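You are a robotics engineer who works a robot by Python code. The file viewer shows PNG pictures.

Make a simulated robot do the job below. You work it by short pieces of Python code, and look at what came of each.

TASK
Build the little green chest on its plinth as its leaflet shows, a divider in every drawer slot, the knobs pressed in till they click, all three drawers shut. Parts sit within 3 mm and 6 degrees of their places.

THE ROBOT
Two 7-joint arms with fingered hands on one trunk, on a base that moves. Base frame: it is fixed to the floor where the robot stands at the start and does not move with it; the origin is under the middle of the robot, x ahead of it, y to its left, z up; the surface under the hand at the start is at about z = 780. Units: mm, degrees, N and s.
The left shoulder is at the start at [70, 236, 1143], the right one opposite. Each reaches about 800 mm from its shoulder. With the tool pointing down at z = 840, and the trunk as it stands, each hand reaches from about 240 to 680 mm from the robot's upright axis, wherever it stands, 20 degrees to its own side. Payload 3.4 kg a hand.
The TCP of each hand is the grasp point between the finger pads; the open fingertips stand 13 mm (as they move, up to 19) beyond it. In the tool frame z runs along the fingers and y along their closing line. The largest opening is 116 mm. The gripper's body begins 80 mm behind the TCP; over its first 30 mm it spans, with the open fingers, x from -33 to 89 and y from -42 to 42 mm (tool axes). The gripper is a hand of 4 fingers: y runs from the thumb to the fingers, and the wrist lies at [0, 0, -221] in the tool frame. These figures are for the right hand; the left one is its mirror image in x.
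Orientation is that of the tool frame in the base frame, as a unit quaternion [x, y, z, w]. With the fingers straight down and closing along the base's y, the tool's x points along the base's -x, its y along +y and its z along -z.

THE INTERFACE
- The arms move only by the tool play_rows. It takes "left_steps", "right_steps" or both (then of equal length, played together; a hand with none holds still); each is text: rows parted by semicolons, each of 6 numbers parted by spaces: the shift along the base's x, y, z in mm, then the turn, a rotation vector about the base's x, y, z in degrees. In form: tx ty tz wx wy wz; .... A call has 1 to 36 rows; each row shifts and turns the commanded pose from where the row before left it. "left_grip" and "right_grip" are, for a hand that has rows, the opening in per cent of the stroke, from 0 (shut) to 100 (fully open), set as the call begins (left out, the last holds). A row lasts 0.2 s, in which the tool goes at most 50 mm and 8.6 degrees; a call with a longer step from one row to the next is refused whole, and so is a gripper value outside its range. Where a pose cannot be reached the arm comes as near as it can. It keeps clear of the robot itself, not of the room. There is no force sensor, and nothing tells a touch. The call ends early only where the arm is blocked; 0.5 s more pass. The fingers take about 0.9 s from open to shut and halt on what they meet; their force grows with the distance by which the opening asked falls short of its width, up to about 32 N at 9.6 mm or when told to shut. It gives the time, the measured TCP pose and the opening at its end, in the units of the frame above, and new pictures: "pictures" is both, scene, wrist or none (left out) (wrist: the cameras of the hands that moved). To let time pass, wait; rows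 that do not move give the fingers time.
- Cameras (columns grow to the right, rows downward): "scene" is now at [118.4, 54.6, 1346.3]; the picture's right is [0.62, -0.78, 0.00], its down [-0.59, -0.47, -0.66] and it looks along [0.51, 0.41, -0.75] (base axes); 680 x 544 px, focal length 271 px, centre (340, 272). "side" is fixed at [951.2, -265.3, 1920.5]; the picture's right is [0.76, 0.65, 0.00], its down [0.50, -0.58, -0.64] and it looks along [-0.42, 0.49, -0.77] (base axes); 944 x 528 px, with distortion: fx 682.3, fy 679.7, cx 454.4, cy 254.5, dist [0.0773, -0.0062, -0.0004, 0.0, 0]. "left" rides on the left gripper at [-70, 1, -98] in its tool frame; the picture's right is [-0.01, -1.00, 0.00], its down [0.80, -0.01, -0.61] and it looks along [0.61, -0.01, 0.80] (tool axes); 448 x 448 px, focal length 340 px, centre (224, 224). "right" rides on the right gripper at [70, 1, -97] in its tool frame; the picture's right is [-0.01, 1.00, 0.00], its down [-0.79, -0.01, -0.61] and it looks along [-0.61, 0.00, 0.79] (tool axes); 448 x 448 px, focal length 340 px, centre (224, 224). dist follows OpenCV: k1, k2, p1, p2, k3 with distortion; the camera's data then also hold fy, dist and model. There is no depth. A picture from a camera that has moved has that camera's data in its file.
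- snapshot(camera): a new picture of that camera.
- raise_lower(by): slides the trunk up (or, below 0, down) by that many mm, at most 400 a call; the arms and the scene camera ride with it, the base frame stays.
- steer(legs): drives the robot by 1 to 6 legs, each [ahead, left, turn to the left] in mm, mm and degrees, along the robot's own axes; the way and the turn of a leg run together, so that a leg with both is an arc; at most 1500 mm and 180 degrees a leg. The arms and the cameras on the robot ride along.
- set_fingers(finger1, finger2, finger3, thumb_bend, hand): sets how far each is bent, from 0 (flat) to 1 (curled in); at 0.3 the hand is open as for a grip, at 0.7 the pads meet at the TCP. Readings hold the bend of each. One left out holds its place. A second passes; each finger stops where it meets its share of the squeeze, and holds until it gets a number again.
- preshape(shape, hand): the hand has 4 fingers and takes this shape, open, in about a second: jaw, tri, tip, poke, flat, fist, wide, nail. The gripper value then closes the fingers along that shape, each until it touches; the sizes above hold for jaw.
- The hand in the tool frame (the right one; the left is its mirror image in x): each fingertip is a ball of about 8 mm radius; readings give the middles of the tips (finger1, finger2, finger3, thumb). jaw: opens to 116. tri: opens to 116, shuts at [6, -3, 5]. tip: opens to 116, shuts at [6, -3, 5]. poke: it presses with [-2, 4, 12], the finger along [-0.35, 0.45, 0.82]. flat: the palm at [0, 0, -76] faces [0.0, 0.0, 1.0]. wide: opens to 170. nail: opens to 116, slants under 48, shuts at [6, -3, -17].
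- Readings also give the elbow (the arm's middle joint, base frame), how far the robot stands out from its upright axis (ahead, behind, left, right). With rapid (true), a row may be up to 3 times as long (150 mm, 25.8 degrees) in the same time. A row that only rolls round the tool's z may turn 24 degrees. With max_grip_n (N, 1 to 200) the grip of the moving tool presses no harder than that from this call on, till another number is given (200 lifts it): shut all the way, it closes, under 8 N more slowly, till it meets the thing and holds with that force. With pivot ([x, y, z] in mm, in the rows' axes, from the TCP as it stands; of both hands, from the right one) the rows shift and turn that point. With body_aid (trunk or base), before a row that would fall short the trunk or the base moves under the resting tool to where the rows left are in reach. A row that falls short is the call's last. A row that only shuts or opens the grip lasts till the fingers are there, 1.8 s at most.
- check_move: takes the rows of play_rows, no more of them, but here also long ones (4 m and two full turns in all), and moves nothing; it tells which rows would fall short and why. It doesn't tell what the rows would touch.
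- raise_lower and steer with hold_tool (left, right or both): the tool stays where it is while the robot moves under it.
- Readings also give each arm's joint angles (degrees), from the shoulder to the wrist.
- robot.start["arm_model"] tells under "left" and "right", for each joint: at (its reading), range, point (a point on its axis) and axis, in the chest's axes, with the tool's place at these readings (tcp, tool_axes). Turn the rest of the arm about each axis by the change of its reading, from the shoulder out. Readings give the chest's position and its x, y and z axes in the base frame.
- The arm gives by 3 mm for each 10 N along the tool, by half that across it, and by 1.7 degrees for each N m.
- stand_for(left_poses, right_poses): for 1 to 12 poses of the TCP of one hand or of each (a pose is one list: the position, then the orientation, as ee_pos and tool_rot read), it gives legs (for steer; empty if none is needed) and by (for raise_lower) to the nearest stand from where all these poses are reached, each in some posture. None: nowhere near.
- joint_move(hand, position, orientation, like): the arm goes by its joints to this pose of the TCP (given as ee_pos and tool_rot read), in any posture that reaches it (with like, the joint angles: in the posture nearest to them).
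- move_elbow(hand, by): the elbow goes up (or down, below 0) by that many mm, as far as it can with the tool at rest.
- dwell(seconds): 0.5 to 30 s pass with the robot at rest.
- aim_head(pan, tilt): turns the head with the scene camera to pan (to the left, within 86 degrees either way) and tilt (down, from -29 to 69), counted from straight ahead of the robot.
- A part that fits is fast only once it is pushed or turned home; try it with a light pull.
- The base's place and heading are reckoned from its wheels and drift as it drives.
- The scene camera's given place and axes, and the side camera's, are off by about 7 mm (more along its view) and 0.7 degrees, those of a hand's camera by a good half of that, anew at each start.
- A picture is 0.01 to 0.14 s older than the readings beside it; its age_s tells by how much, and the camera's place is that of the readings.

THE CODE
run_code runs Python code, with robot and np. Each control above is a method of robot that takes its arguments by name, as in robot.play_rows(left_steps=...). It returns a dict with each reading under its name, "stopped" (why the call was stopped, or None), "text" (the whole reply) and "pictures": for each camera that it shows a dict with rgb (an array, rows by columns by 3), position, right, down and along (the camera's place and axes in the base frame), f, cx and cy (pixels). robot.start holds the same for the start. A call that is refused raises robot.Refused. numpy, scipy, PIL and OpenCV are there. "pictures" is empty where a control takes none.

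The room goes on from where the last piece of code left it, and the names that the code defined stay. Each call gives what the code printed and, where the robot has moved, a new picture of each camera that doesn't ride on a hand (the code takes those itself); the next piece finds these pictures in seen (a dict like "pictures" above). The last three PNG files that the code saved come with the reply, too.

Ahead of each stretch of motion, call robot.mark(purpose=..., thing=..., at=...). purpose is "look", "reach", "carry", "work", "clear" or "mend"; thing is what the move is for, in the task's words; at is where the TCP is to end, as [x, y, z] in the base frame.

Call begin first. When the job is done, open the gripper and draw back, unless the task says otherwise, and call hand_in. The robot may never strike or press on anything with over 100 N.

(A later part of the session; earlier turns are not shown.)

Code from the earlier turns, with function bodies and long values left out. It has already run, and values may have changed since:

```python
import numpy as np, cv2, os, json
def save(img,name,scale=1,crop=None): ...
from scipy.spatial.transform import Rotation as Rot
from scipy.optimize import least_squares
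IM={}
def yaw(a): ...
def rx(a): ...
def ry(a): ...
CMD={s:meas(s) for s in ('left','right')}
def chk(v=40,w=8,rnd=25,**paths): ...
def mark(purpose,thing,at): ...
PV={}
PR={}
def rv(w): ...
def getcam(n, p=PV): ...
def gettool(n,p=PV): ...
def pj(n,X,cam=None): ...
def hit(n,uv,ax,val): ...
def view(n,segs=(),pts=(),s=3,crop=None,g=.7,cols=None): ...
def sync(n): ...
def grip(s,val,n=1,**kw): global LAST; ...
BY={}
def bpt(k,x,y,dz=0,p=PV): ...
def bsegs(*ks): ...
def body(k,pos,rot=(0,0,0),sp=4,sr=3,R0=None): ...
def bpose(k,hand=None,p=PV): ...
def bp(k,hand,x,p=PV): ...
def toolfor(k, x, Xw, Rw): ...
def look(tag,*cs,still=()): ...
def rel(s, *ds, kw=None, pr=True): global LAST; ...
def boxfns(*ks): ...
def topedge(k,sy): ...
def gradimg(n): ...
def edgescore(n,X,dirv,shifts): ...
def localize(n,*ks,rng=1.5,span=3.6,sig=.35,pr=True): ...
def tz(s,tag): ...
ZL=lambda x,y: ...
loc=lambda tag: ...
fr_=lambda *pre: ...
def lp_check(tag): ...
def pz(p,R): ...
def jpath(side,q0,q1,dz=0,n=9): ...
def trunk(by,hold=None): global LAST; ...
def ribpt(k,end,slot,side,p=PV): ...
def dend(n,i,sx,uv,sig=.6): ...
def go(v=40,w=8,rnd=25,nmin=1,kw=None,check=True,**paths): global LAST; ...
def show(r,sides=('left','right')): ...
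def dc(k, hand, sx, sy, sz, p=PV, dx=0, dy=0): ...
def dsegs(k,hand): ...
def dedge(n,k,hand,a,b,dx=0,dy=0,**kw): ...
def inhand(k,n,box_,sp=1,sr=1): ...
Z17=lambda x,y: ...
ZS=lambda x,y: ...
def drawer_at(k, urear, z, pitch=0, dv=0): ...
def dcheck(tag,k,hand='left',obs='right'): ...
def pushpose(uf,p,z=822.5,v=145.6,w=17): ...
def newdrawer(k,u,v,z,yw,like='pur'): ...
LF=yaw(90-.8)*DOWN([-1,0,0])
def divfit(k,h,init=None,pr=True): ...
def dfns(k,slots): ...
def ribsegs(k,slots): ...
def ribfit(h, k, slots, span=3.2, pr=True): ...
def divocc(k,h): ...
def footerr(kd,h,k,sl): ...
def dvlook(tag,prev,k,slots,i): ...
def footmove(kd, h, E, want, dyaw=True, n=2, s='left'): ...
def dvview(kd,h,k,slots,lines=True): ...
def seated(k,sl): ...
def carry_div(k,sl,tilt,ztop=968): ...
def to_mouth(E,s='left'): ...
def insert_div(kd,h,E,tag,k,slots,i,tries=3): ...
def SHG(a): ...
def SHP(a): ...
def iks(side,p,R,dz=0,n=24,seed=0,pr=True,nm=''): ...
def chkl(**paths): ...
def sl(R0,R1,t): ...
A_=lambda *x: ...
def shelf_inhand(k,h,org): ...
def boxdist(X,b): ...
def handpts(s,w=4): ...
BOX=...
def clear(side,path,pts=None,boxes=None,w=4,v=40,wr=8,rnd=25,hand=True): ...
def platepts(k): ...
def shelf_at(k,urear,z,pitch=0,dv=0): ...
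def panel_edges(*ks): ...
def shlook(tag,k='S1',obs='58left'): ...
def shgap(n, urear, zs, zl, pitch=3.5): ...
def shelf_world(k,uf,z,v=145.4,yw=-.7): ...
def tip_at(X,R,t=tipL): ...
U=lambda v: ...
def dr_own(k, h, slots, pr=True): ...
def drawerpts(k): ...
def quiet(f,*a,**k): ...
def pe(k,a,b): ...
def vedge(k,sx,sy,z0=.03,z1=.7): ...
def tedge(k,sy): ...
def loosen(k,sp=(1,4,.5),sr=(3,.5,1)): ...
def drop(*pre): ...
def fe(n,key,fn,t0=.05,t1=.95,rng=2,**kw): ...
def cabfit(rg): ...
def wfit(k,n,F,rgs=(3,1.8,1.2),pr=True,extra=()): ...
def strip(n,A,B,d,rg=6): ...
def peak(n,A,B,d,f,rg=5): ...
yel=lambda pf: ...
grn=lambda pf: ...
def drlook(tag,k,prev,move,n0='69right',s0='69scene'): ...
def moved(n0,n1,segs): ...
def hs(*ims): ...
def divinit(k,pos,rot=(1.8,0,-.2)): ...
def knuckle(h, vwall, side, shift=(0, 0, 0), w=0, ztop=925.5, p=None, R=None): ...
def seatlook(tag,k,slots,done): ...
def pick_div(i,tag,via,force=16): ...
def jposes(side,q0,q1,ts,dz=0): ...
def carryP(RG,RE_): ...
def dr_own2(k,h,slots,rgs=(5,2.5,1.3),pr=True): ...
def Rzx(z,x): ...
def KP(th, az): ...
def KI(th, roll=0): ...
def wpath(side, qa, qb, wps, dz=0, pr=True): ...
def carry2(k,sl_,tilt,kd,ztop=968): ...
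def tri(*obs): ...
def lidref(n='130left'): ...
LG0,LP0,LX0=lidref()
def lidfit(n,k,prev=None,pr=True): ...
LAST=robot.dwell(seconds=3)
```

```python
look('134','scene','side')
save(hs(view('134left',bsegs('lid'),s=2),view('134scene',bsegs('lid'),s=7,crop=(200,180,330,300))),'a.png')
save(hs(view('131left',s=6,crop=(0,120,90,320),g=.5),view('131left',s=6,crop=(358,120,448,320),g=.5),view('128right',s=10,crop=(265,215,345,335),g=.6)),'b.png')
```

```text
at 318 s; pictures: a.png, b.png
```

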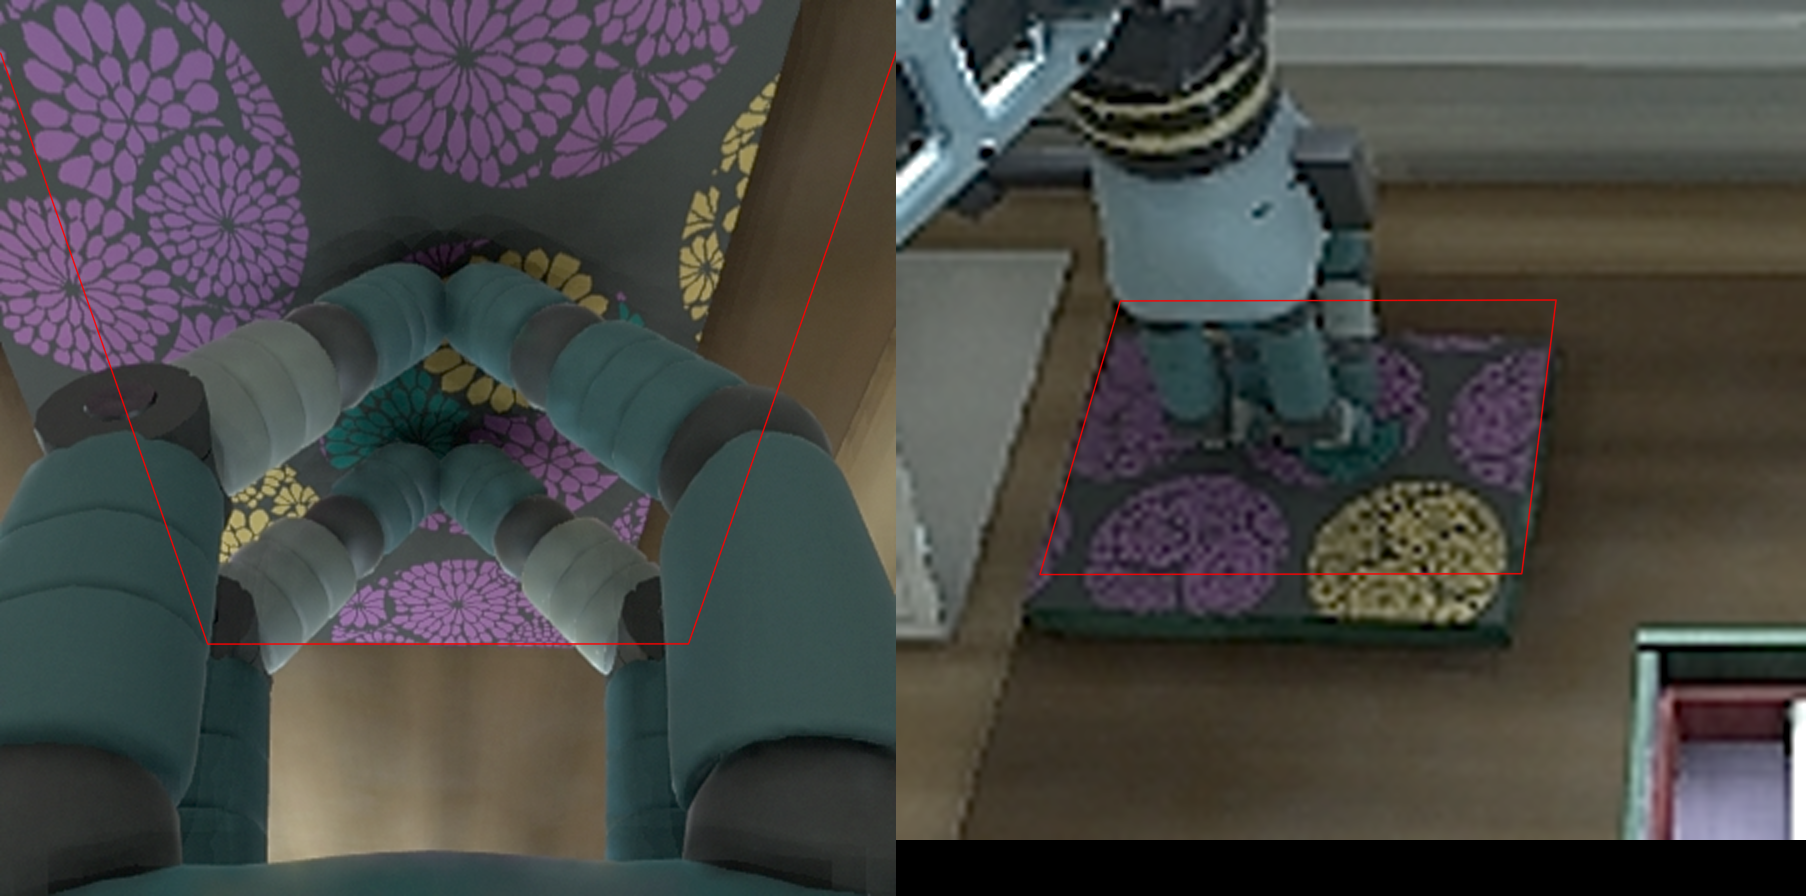

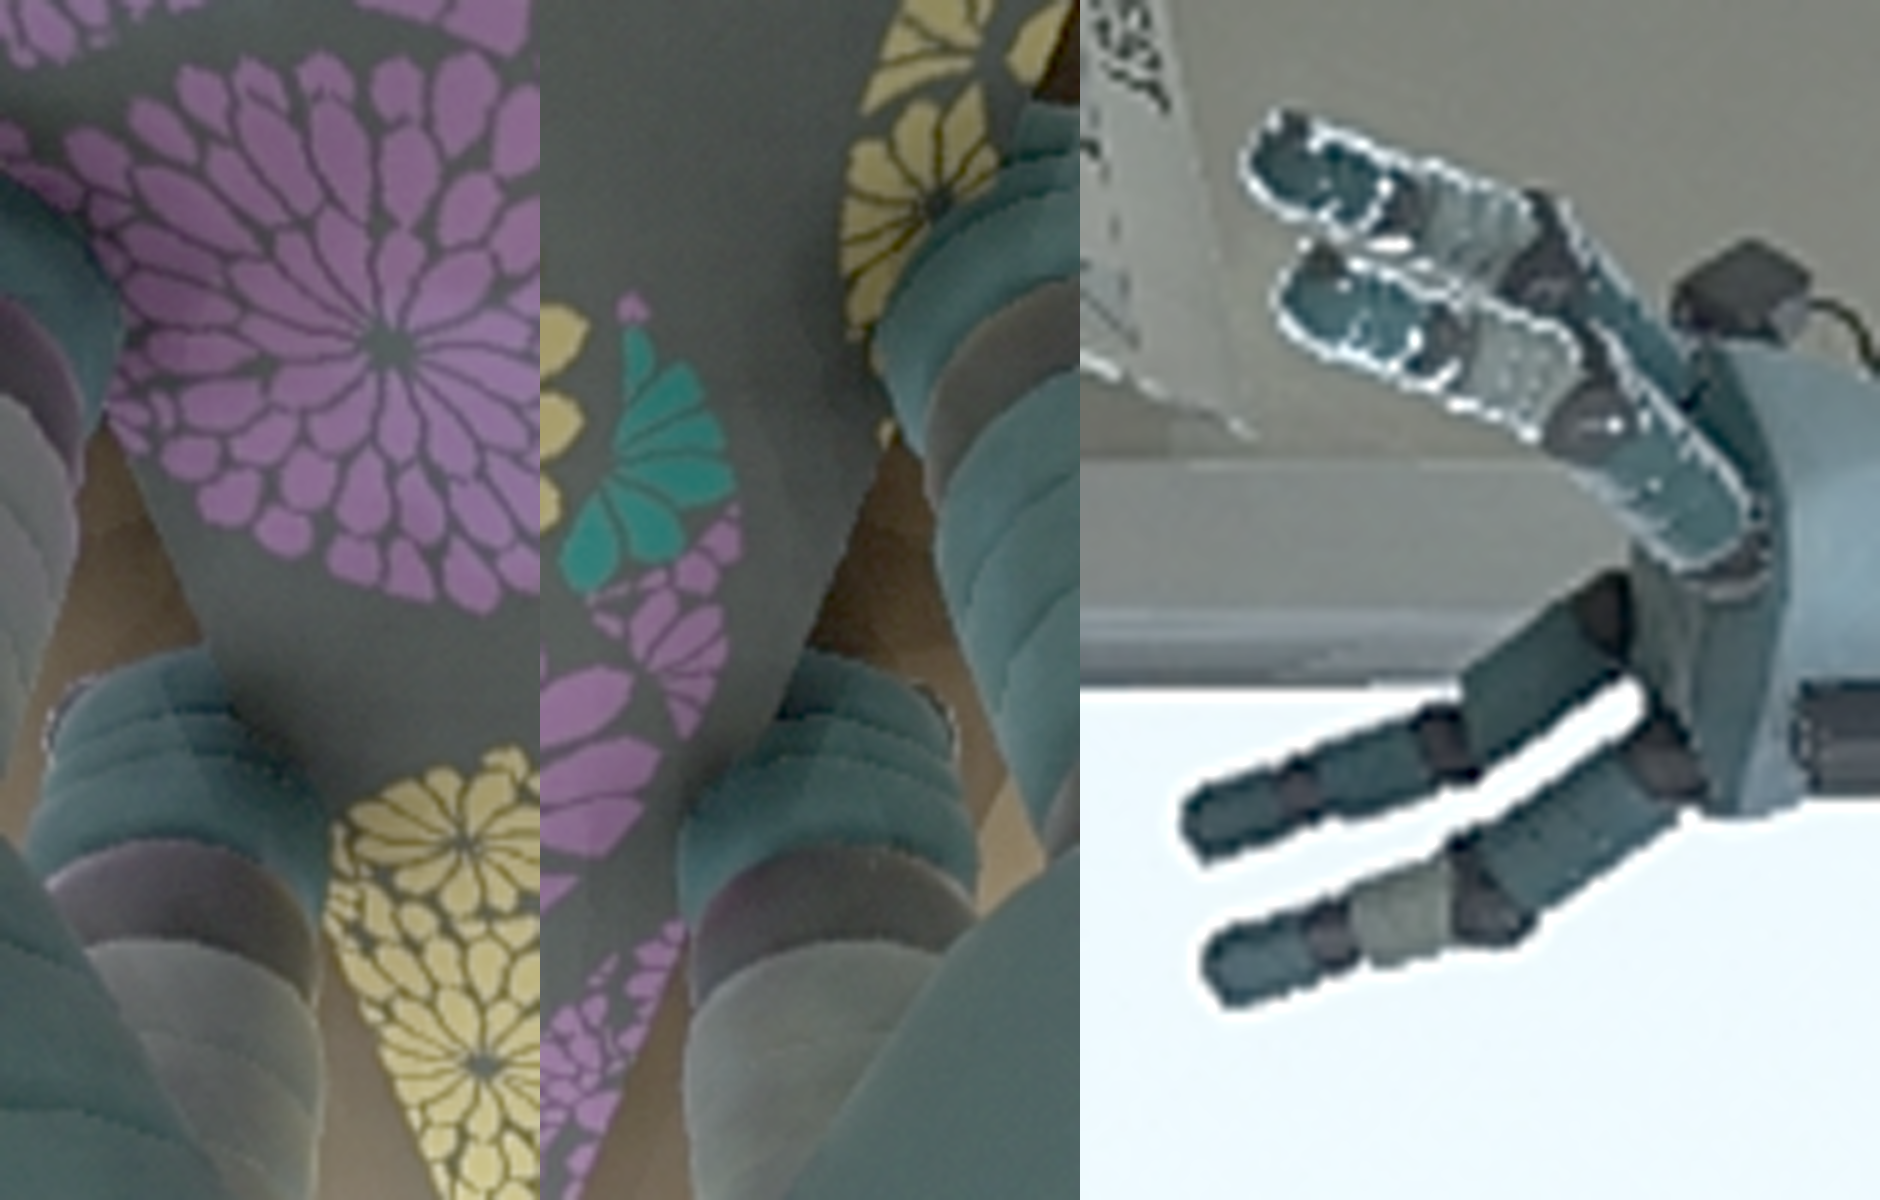

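```python
def lidguess(k,n,c,yw):
    p,R=gettool(n);body(k,R.T@(np.asarray(c,float)-p),R0=R.T@yaw(yw).as_matrix())
A1=hit('134left',[400,2],'z',803.6);A2=hit('134left',[350,172],'z',803.6);print(A1,A2,np.degrees(np.arctan2(-(A1[0]-A2[0]),A1[1]-A2[1])))
yw=np.degrees(np.arctan2(-(A1[0]-A2[0]),A1[1]-A2[1]))
lidguess('LDg','134left',[ (A1[0]+A2[0])/2-65+np.radians(yw)*((A1[1]+A2[1])/2-366.6),366.6,803.6],yw)
lidfit('134left','LD134','LDg');lidfit('134left','LD134','LD134')
def lsegs(k,n,zs=(0,-16.3)):
    C=[(sx,sy,z) for sx in(-1,1) for sy in(-1,1) for z in zs]
    f=lambda a:bp(k,n,[a[0]*65.03,a[1]*84.9,a[2]])
    return [(f(a),f(b)) for i,a in enumerate(C) for b in C[i+1:] if sum(x!=y for x,y in zip(a,b))==1]
S=lsegs('LD134','134left')
save(hs(view('134left',S,s=2),view('134scene',S,s=7,crop=(200,180,330,300))),'a.png')
```

```text
[851.6  426.52 803.6 ] [849.31 372.67 803.6 ] -2.436027967708909
134left in hand [-1.8  17.44 15.93] tilt [-0. -0. -1.] world [782.9 368.5 804.2] [-0.2   0.33 -2.79] res 1.13 397
134left in hand [-1.82 17.44 15.88] tilt [-0.   -0.01 -1.  ] world [782.9 368.5 804.3] [-0.38  0.69 -2.86] res 1.11 397
at 318 s; pictures: a.png
```

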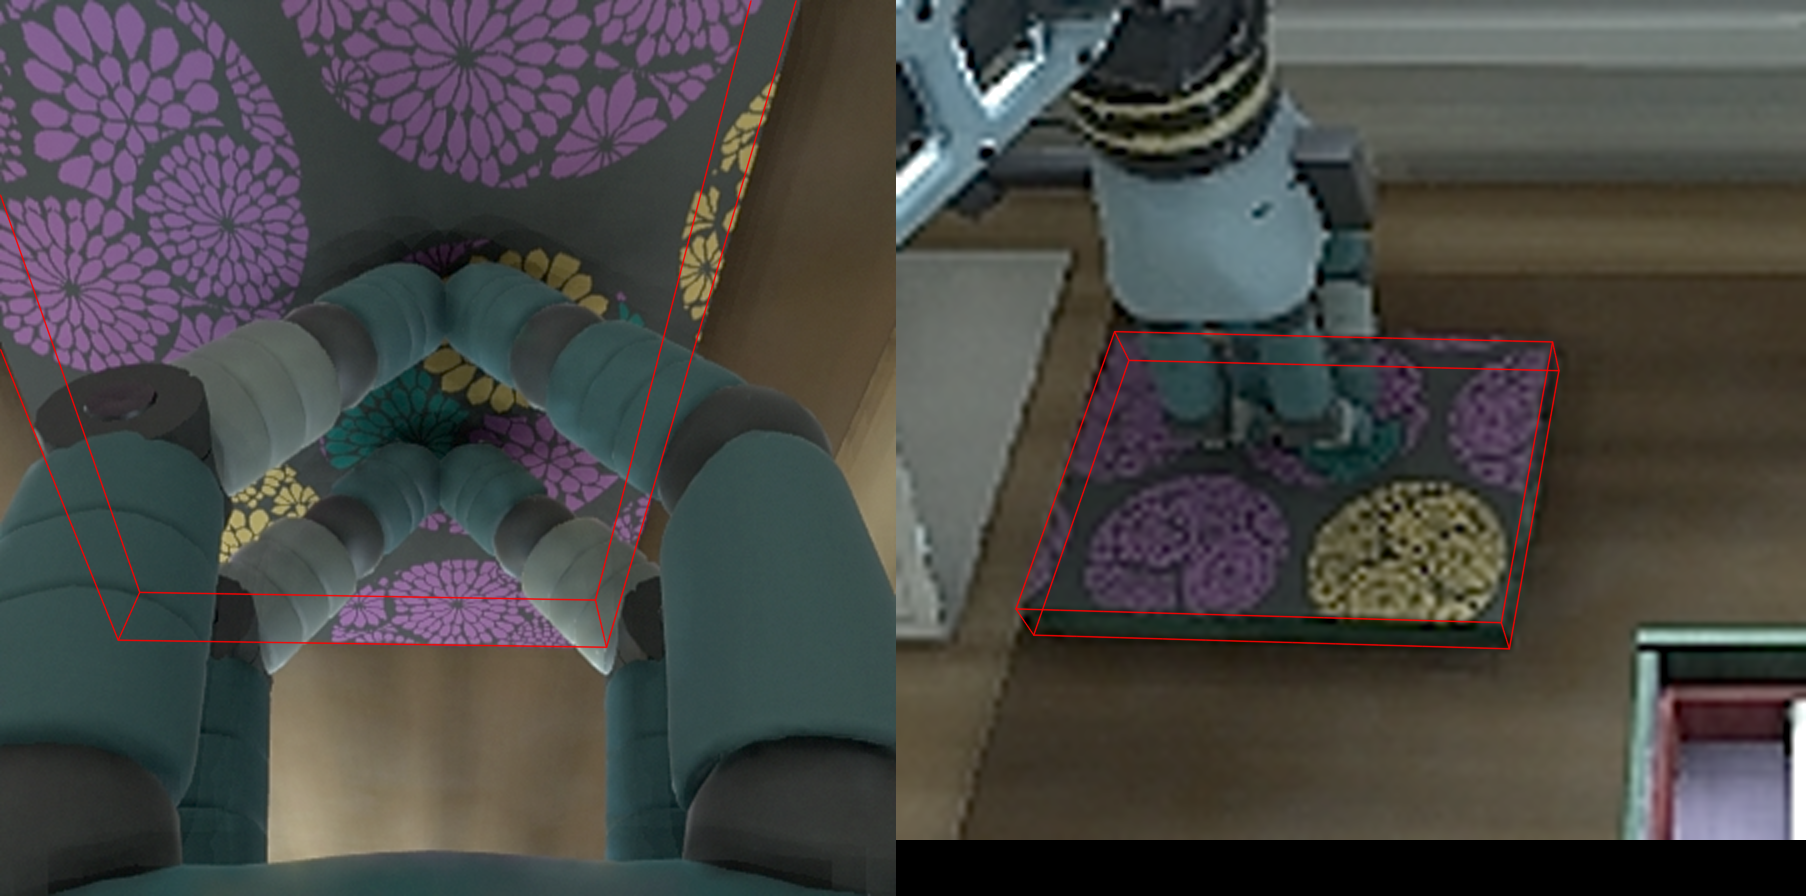

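```python
LC=np.array([782.9,368.4,796.3]);LLg=yaw(-90-2.7+.7)*LF
mark('mend','lid',LC);sync('134left')
go(left=[(CMD['left'][0]+[-3,0,9],CMD['left'][1]),(LC+[0,0,36],LLg)],v=14,rnd=6)
grip('left',85)
look('135','left');lidguess('LDg','135left',[782.9,368.4,803.6],-2.7);lidfit('135left','LD135','LDg')
print(gettool('135left')[0])
```

```text
left [783.  369.  829.9] err [ 0.1  0.6 -2.4] rot [-0.  -0.2 -0.1] w 0.0 q [  68   18  -70   56 -115   88   25] 
left [783.  368.9 830.1] err [ 0.1  0.5 -2.2] rot [-0.1 -0.1 -0.1] w 144.5 q [  68   18  -70   56 -115   89   24] 
[[-19.2, 78.9, -4.0], [19.0, 79.6, -3.7], [18.7, -80.0, -4.2], [-19.0, -79.5, -3.2]]
135left in hand [-0.55 -0.07 27.15] tilt [ 0.  0. -1.] world [783.4 369.2 803.2] [-0.03 -0.04 -2.81] res 0.02 397
[783.31 368.64 830.37]
at 321 s; pictures: scene, side
```

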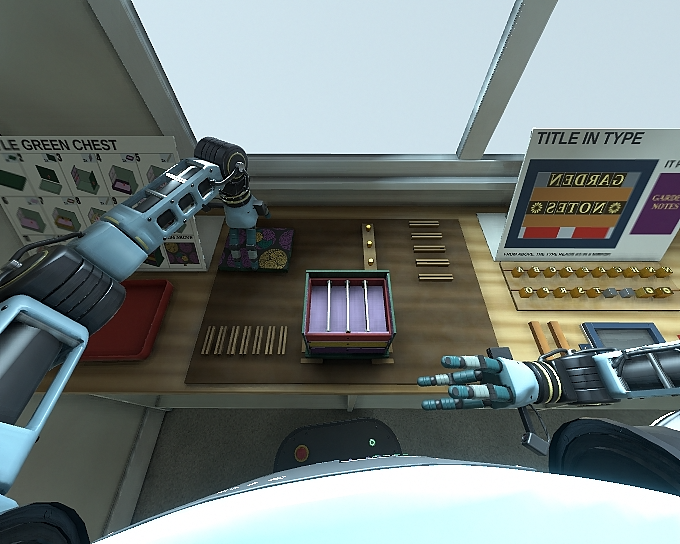

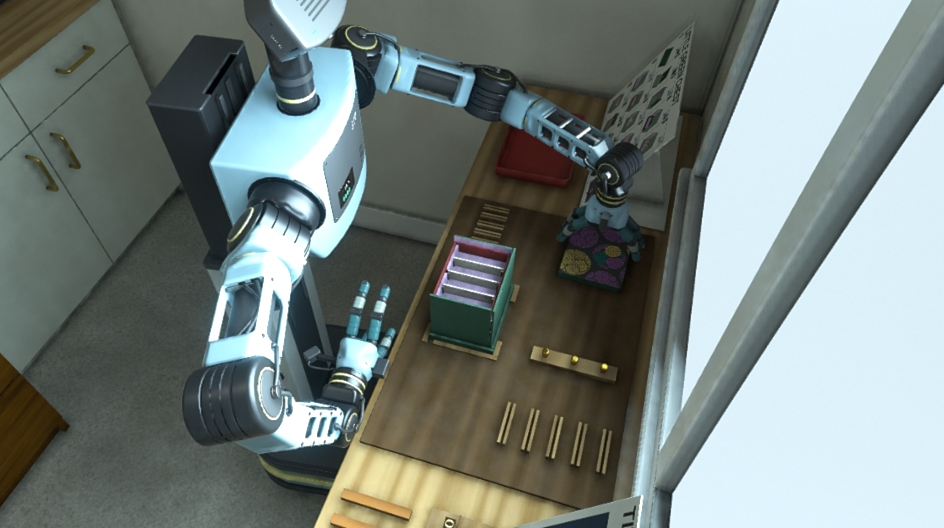

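```python
rel('left',(0,.3,-12),(0,.2,-14),(0,0,-6),(0,0,-2.4))
look('136','left');lidguess('LDg','136left',[783.4,369.2,803.2],-2.8);lidfit('136left','LD136','LDg')
```

```text
left [782.9 368.4 796.4] err [-0.  -0.5 -1.5] rot [-0.1 -0.1 -0.1] w 144.6 q [  66   16  -71   51 -116   84   23] 
136left in hand [ 0.55 -0.04 -7.61] tilt [ 0.  0. -1.] world [783.3 367.8 803.7] [-0.06 -0.03 -2.83] res 0.02 397
at 322 s; pictures: scene, side
```

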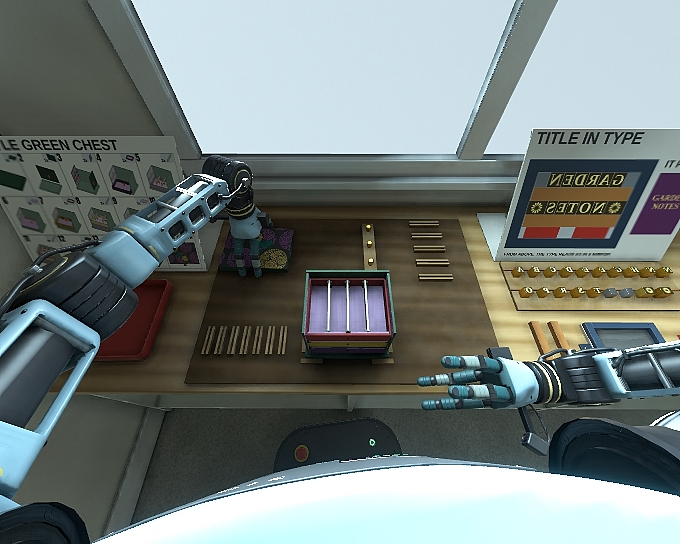

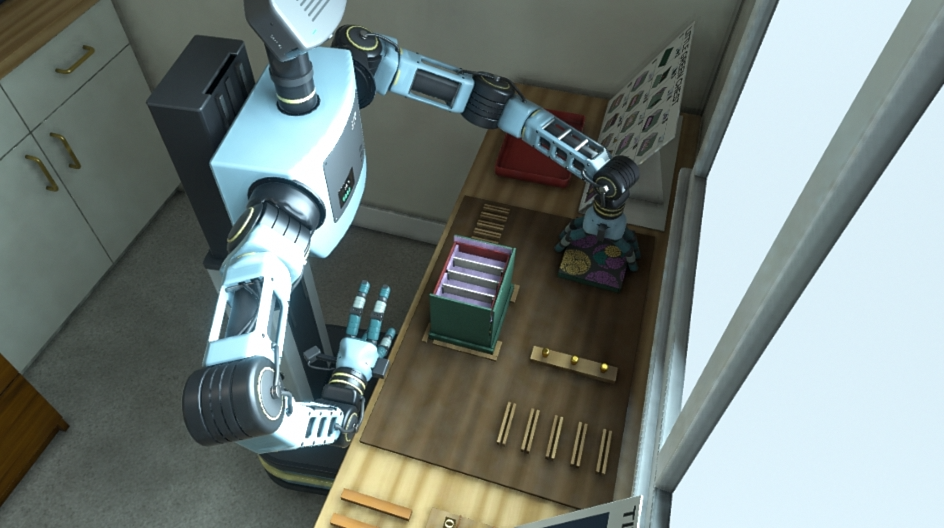

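```python
grip('left',0,max_grip_n=9);print(LAST['left_bend'],LAST['time'])
look('137','left');lidfit('137left','LD137','LD136')
rel('left',(0,0,2.5),(0,0,2.5));print(LAST['left_fingertips'],LAST['time'])
look('138','left');lidfit('138left','LD138','LD137')
LAST=robot.dwell(seconds=2);print(LAST['left_fingertips'],LAST['left_width'],LAST['time'])
look('139','left');lidfit('139left','LD139','LD138')
```

```text
left [783.  367.7 798. ] err [ 0.1 -1.2  0.1] rot [-0.  -0.2  0. ] w 129.2 q [  66   16  -71   51 -116   84   22] 
[[-18.9, 73.6, -0.2], [19.1, 73.9, -0.8], [18.6, -73.2, 0.8], [-19.5, -73.2, 0.8]]
[0.21, 0.22, 0.23, 0.31] 323.1
137left in hand [ 0.58  1.02 -5.74] tilt [ 0. -0. -1.] world [782.5 367.4 803.6] [ 0.01  0.05 -2.78] res 0.02 397
left [783.  368.7 799.2] err [ 0.1 -0.2 -3.7] rot [ 0.   0.  -0.1] w 129.8 q [  66   16  -71   52 -116   85   23] 
[[-18.9, 73.6, -0.2], [19.1, 73.9, -0.8], [18.3, -72.0, 1.4], [-19.4, -71.4, 0.9]] 323.8
138left in hand [ 0.6   1.01 -5.05] tilt [-0. -0. -1.] world [782.4 368.8 804. ] [-0.19  0.17 -2.76] res 0.02 397
[[-18.9, 73.6, -0.2], [19.1, 73.9, -0.8], [19.3, -72.7, 1.2], [-19.4, -71.4, 0.9]] 129.9 325.8
139left in hand [ 0.6   0.89 -4.99] tilt [-0.01 -0.   -1.  ] world [783.2 368.2 804.7] [-0.37  0.04 -2.65] res 0.02 397
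at 326 s; pictures: scene, side
```

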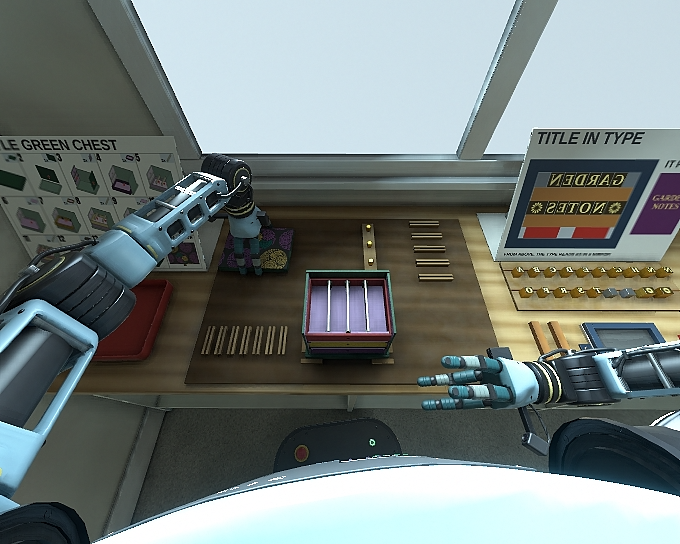

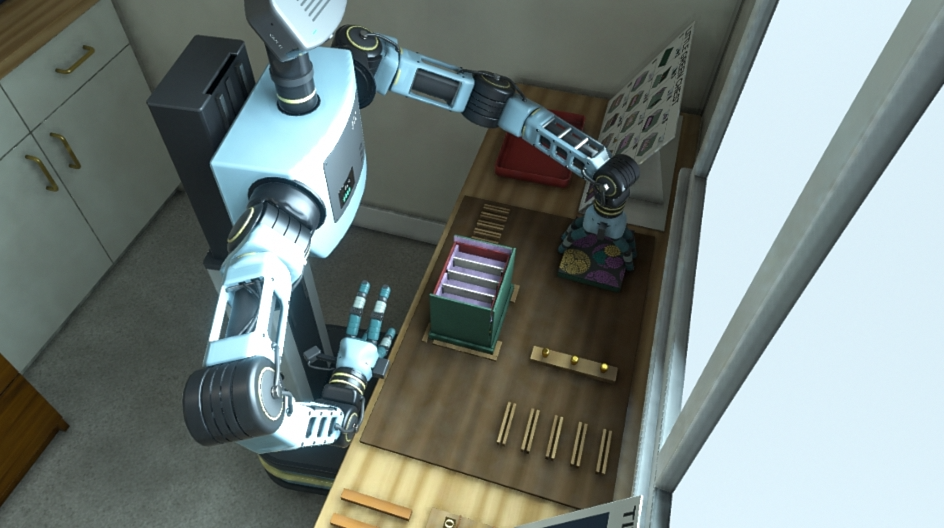

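```python
rel('left',(0,0,2.5),(0,0,2.5));print(LAST['left_fingertips'],LAST['time'])
look('140','left');lidfit('140left','LD140','LD139')
LAST=robot.dwell(seconds=3);print(LAST['left_fingertips'],LAST['left_width'],LAST['time'])
look('141','left');lidfit('141left','LD141','LD140')
for k in ('LD137','LD138','LD139','LD140','LD141'): print(k,np.array([bp(k,None,[sx*65,sy*19,0])[2] for sx in(-1,1) for sy in(-1,1)]).round(2))
```

```text
left [783.4 369.7 805.9] err [ 0.5  0.8 -2. ] rot [ 0.   0.  -0.1] w 129.9 q [  66   17  -70   53 -115   86   24] 
[[-18.9, 73.6, -0.2], [19.1, 73.9, -0.8], [19.3, -72.7, 1.2], [-19.4, -71.4, 0.9]] 326.6
140left in hand [ 0.6   0.89 -4.96] tilt [-0.01 -0.   -1.  ] world [782.5 368.3 810.7] [-0.4  -0.01 -2.58] res 0.02 397
[[-18.9, 73.6, -0.2], [18.3, 72.4, 0.4], [19.3, -72.7, 1.2], [-19.4, -71.4, 0.9]] 128.9 329.6
141left in hand [ 0.6   0.79 -4.83] tilt [-0.01 -0.   -1.  ] world [781.7 367.3 811.4] [-0.49  0.11 -2.54] res 0.02 397
LD137 [-5.86 -5.87 -5.61 -5.62]
LD138 [-5.15 -5.05 -5.05 -4.95]
LD139 [-5.16 -4.93 -5.05 -4.83]
LD140 [-5.13 -4.9  -5.03 -4.8 ]
LD141 [-5.13 -4.84 -4.82 -4.52]
at 330 s; pictures: scene, side
```

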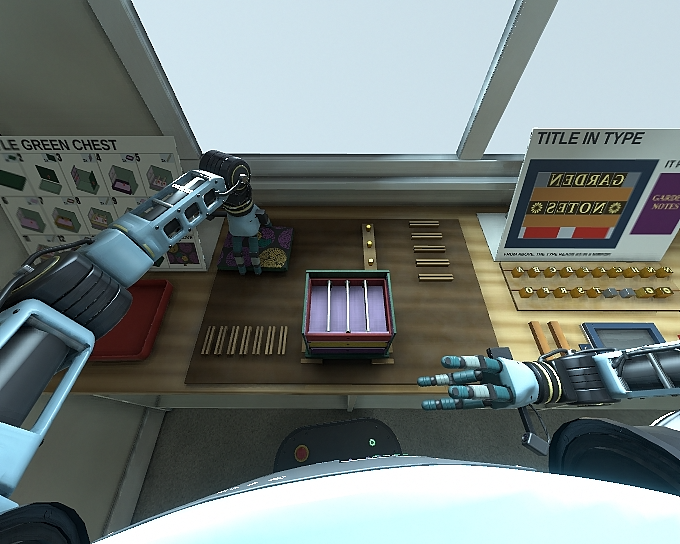

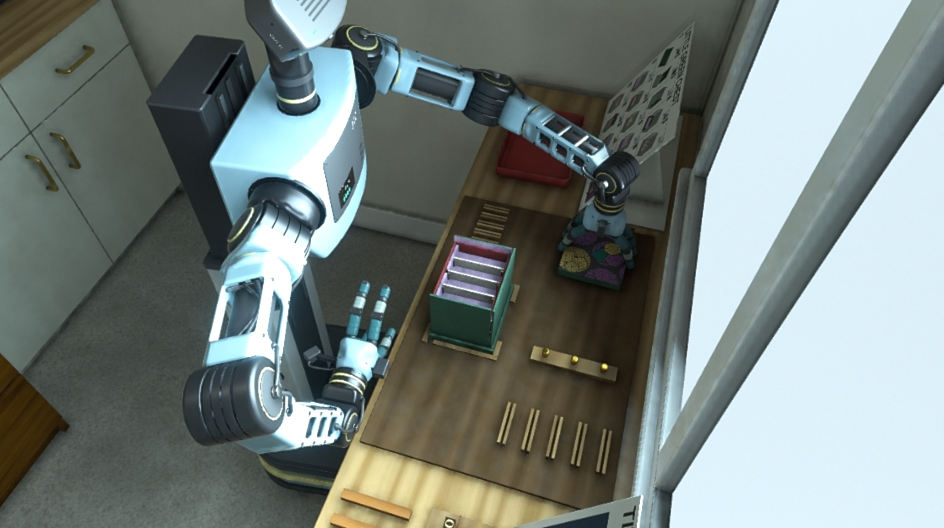

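```python
sync('141left')
def lid_at(k,du=0,dv=0,z=930.0,pitch=0,roll=0,yw=0):
    X=bpt('out',du,dv);X[2]=z
    return toolfor(k,[0,0,0],X,yaw(PV['flo.y']+yw)*ry(pitch)*rx(roll)*yaw(180))
print(BY['out'])
T,RT_=lid_at('LD141',2,0,978);print(T,RT_.apply([1,0,0]).round(3),RT_.apply([0,0,1]).round(3))
p0,R0=CMD['left']
tot=np.degrees((RT_*(yaw(-180)*R0).inv()).as_rotvec());print(tot)
pathL=[(p0+[-4,-4,30],yaw(-12)*R0),(np.array([760,345,920.]),yaw(-55)*R0),(np.array([705,290,978.]),yaw(-105)*R0),(np.array([630,210,980.]),yaw(-148)*R0),(T,RT_)]
t,Rb=bpose('LD141');LPTS=np.array([t+Rb@[x,y,z] for x in(-65,0,65) for y in(-85,-40,0,40,85) for z in(0,-16.3)])
BOX2=dict(cab=BOX['cab'],sill=BOX['sill'],leaf=(716,900,483,800,780,1050),knobs=BOX['knobs'],mat=BOX['mat'])
clear('left',pathL,pts=LPTS,boxes=BOX2,w=130,rnd=30);r=chk(left=pathL,rnd=30)
```

```text
flo.y
[569.25 144.15 973.18] [ 0.01  1.   -0.01] [-0.   -0.01 -1.  ]
[-0.49  0.11  1.81]
25 rows {'cab': [(25, 11.9), (35, 25.0)], 'sill': [(34, 5.6), (36, 0.0)], 'leaf': [(19, 3.9), (25, 0.0)], 'mat': [(7, 0.0), (7, 0.0)]}
25 rows: every row is in reach
left fingertips at the last pose, as now bent (base frame): [[542.0, 370.0, 973.0], [526.0, 404.0, 973.0], [391.0, 349.0, 972.0], [406.0, 314.0, 973.0]]
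at 330 s; pictures: scene, side
```

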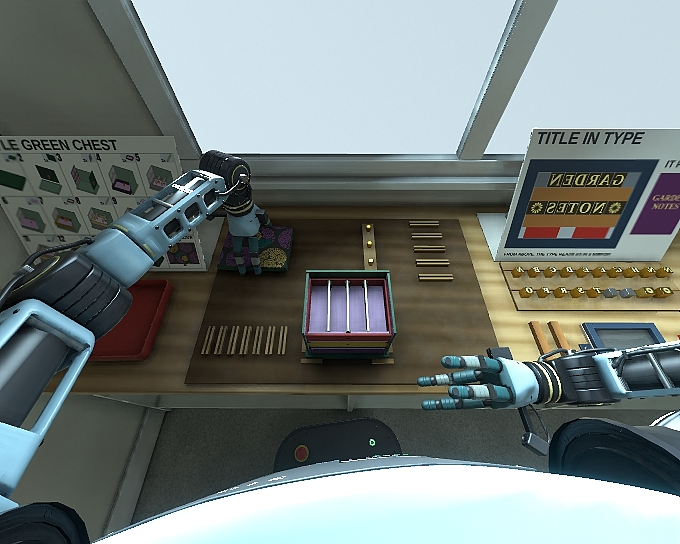

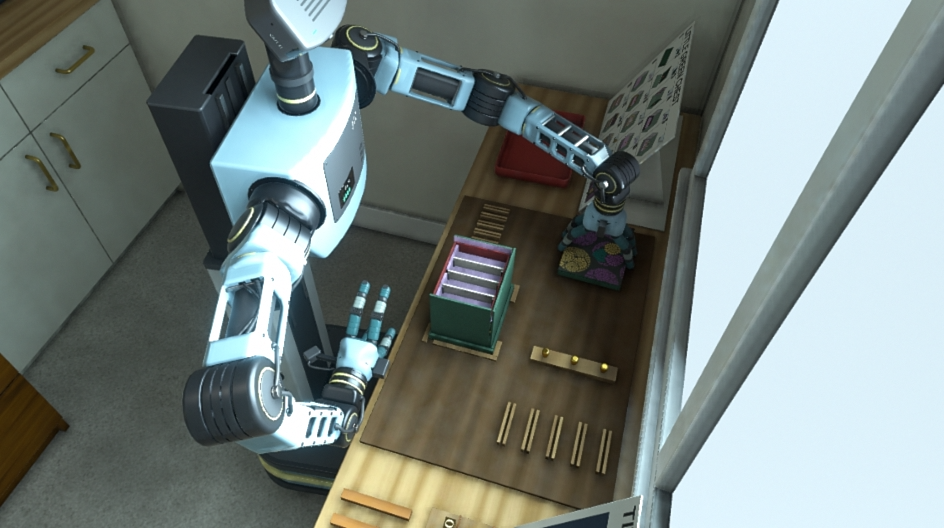

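```python
mark('carry','lid',lid_at('LD141')[0])
go(left=pathL,rnd=30);print(LAST['left_fingertips'],LAST['time'])
look('142','left','right','scene',still={'right':'129right'});lidfit('142left','LD142','LD141')
print(np.array([bp('LD142',None,[sx*65,sy*19,0])[2] for sx in(-1,1) for sy in(-1,1)]).round(2))
S=lsegs('LD142','142left')
rotv=lambda im:np.ascontiguousarray(np.rot90(im))
save(rotv(view('142right',s=6,crop=(200,135,330,415),g=.45)),'a.png')
save(hs(view('142right',S,s=2),view('142left',s=2)),'b.png')
```

```text
left [571.2 144.5 969.9] err [ 1.9  0.4 -3.3] rot [-0.1  0.2 -0.2] w 128.7 q [ 85   9 -80 104 -93  99 -94] 
[[-18.6, 73.3, 0.2], [18.3, 72.4, 0.4], [18.8, -72.1, 1.2], [-19.1, -70.6, 2.5]] 335.3
142left in hand [ 0.55  0.8  -3.24] tilt [-0.02 -0.   -1.  ] world [571.6 145.8 973.4] [  0.55  -0.83 179.36] res 0.03 397
[-3.6  -2.97 -3.51 -2.88]
at 335 s; pictures: scene, side, a.png, b.png
```

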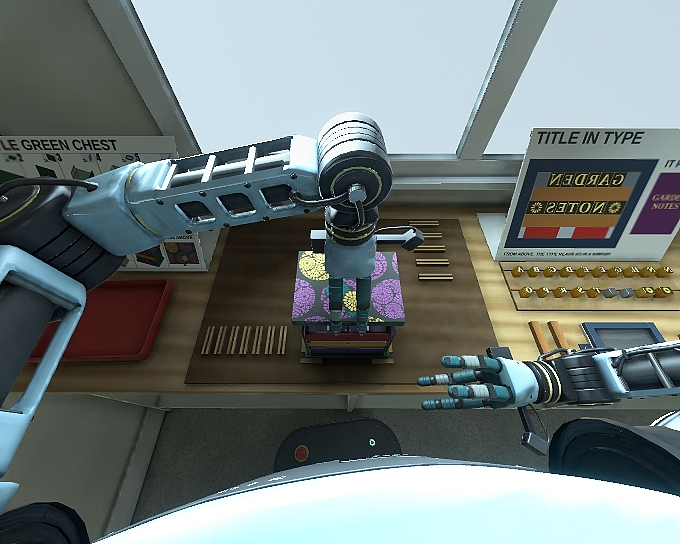

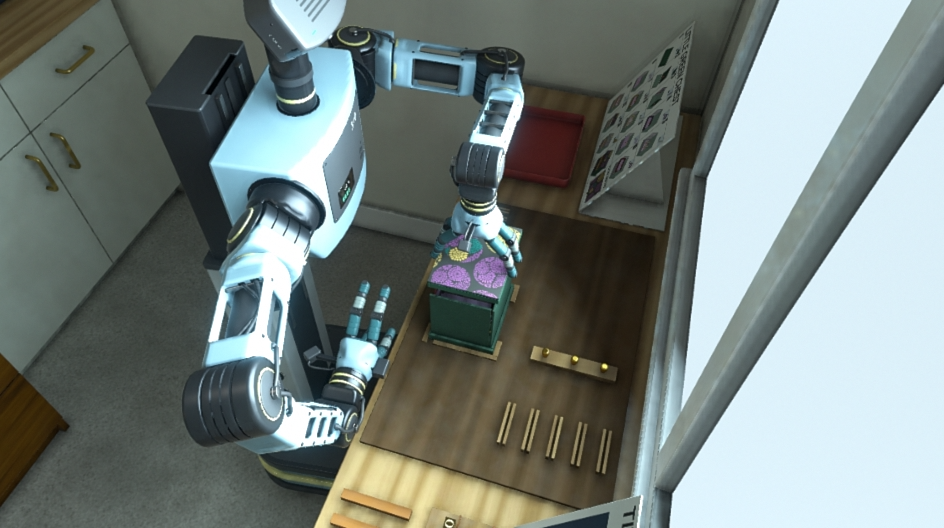

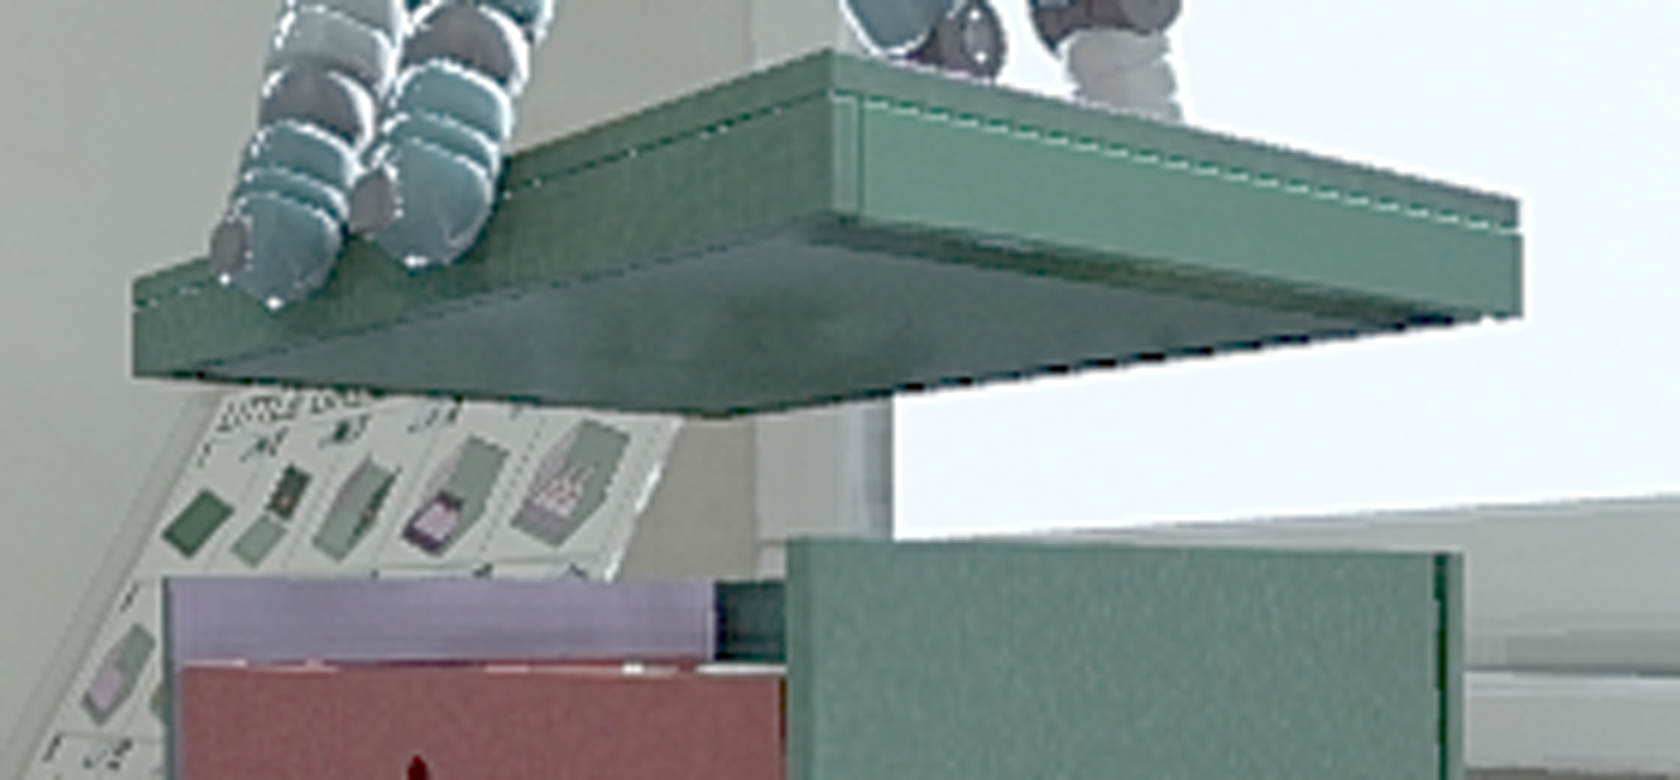

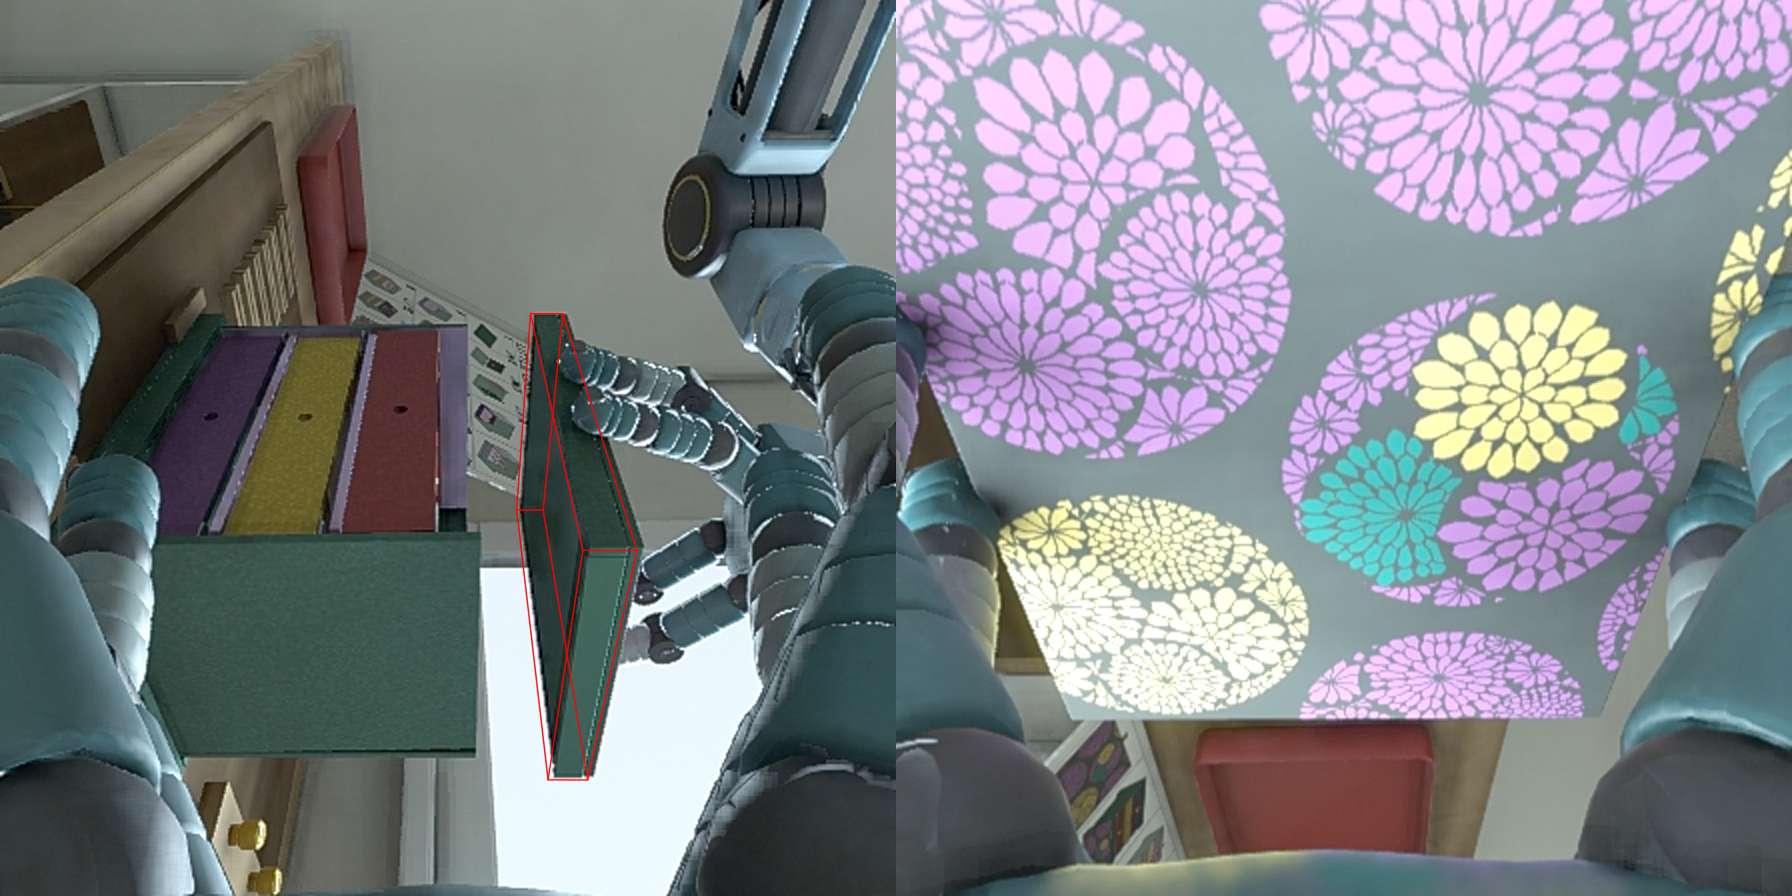

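```python
n='142right'
print(IM[n].keys(),[ (k,round(PV[k],2),PR[k]) for k in PV if k.startswith('i_'+n)])
ZT=925.7
P_=lambda *a:np.array(a,float)
CH={'RPtop':(P_(506.6,68.3,ZT),P_(622.6,67.0,ZT)),'RPfo':(P_(506.6,68.3,ZT),P_(506.6,68.0,885)),'RPfi':(P_(506.6,72.1,ZT),P_(506.6,71.8,885)),
 'BKo':(P_(629.4,66.6,ZT),P_(628.6,66.6,880)),'LPfo':(P_(508,222.2,ZT),P_(508,222.4,885)),'LPtop':(P_(508,218.4,ZT),P_(600,217.5,ZT)),'LPr':(P_(624,217.3,ZT),P_(624,217.3,913))}
fl={'plf':(bpt('out',-65.19,-40,-0),bpt('out',-65.19,84,0))}
rotv=lambda im:np.ascontiguousarray(np.rot90(im))
save(rotv(view(n,list(CH.values())+lsegs('LD142','142left'),s=7,crop=(195,145,330,400),g=.5)),'a.png')
```

```text
dict_keys(['position', 'right', 'down', 'along', 'f', 'cx', 'cy', 'age_s', 'rgb', 'cam', 'stand', 'rd', 'o0', 'R0', 'f32']) [('i_142right_0', 0.0, (0.0, 0.75)), ('i_142right_1', 0.0, (0.0, 0.75)), ('i_142right_2', 0.0, (0.0, 0.75)), ('i_142right_3', 0.0, (0.0, 0.05)), ('i_142right_4', 0.0, (0.0, 0.05)), ('i_142right_5', 0.0, (0.0, 0.05))]
at 335 s; pictures: a.png
```

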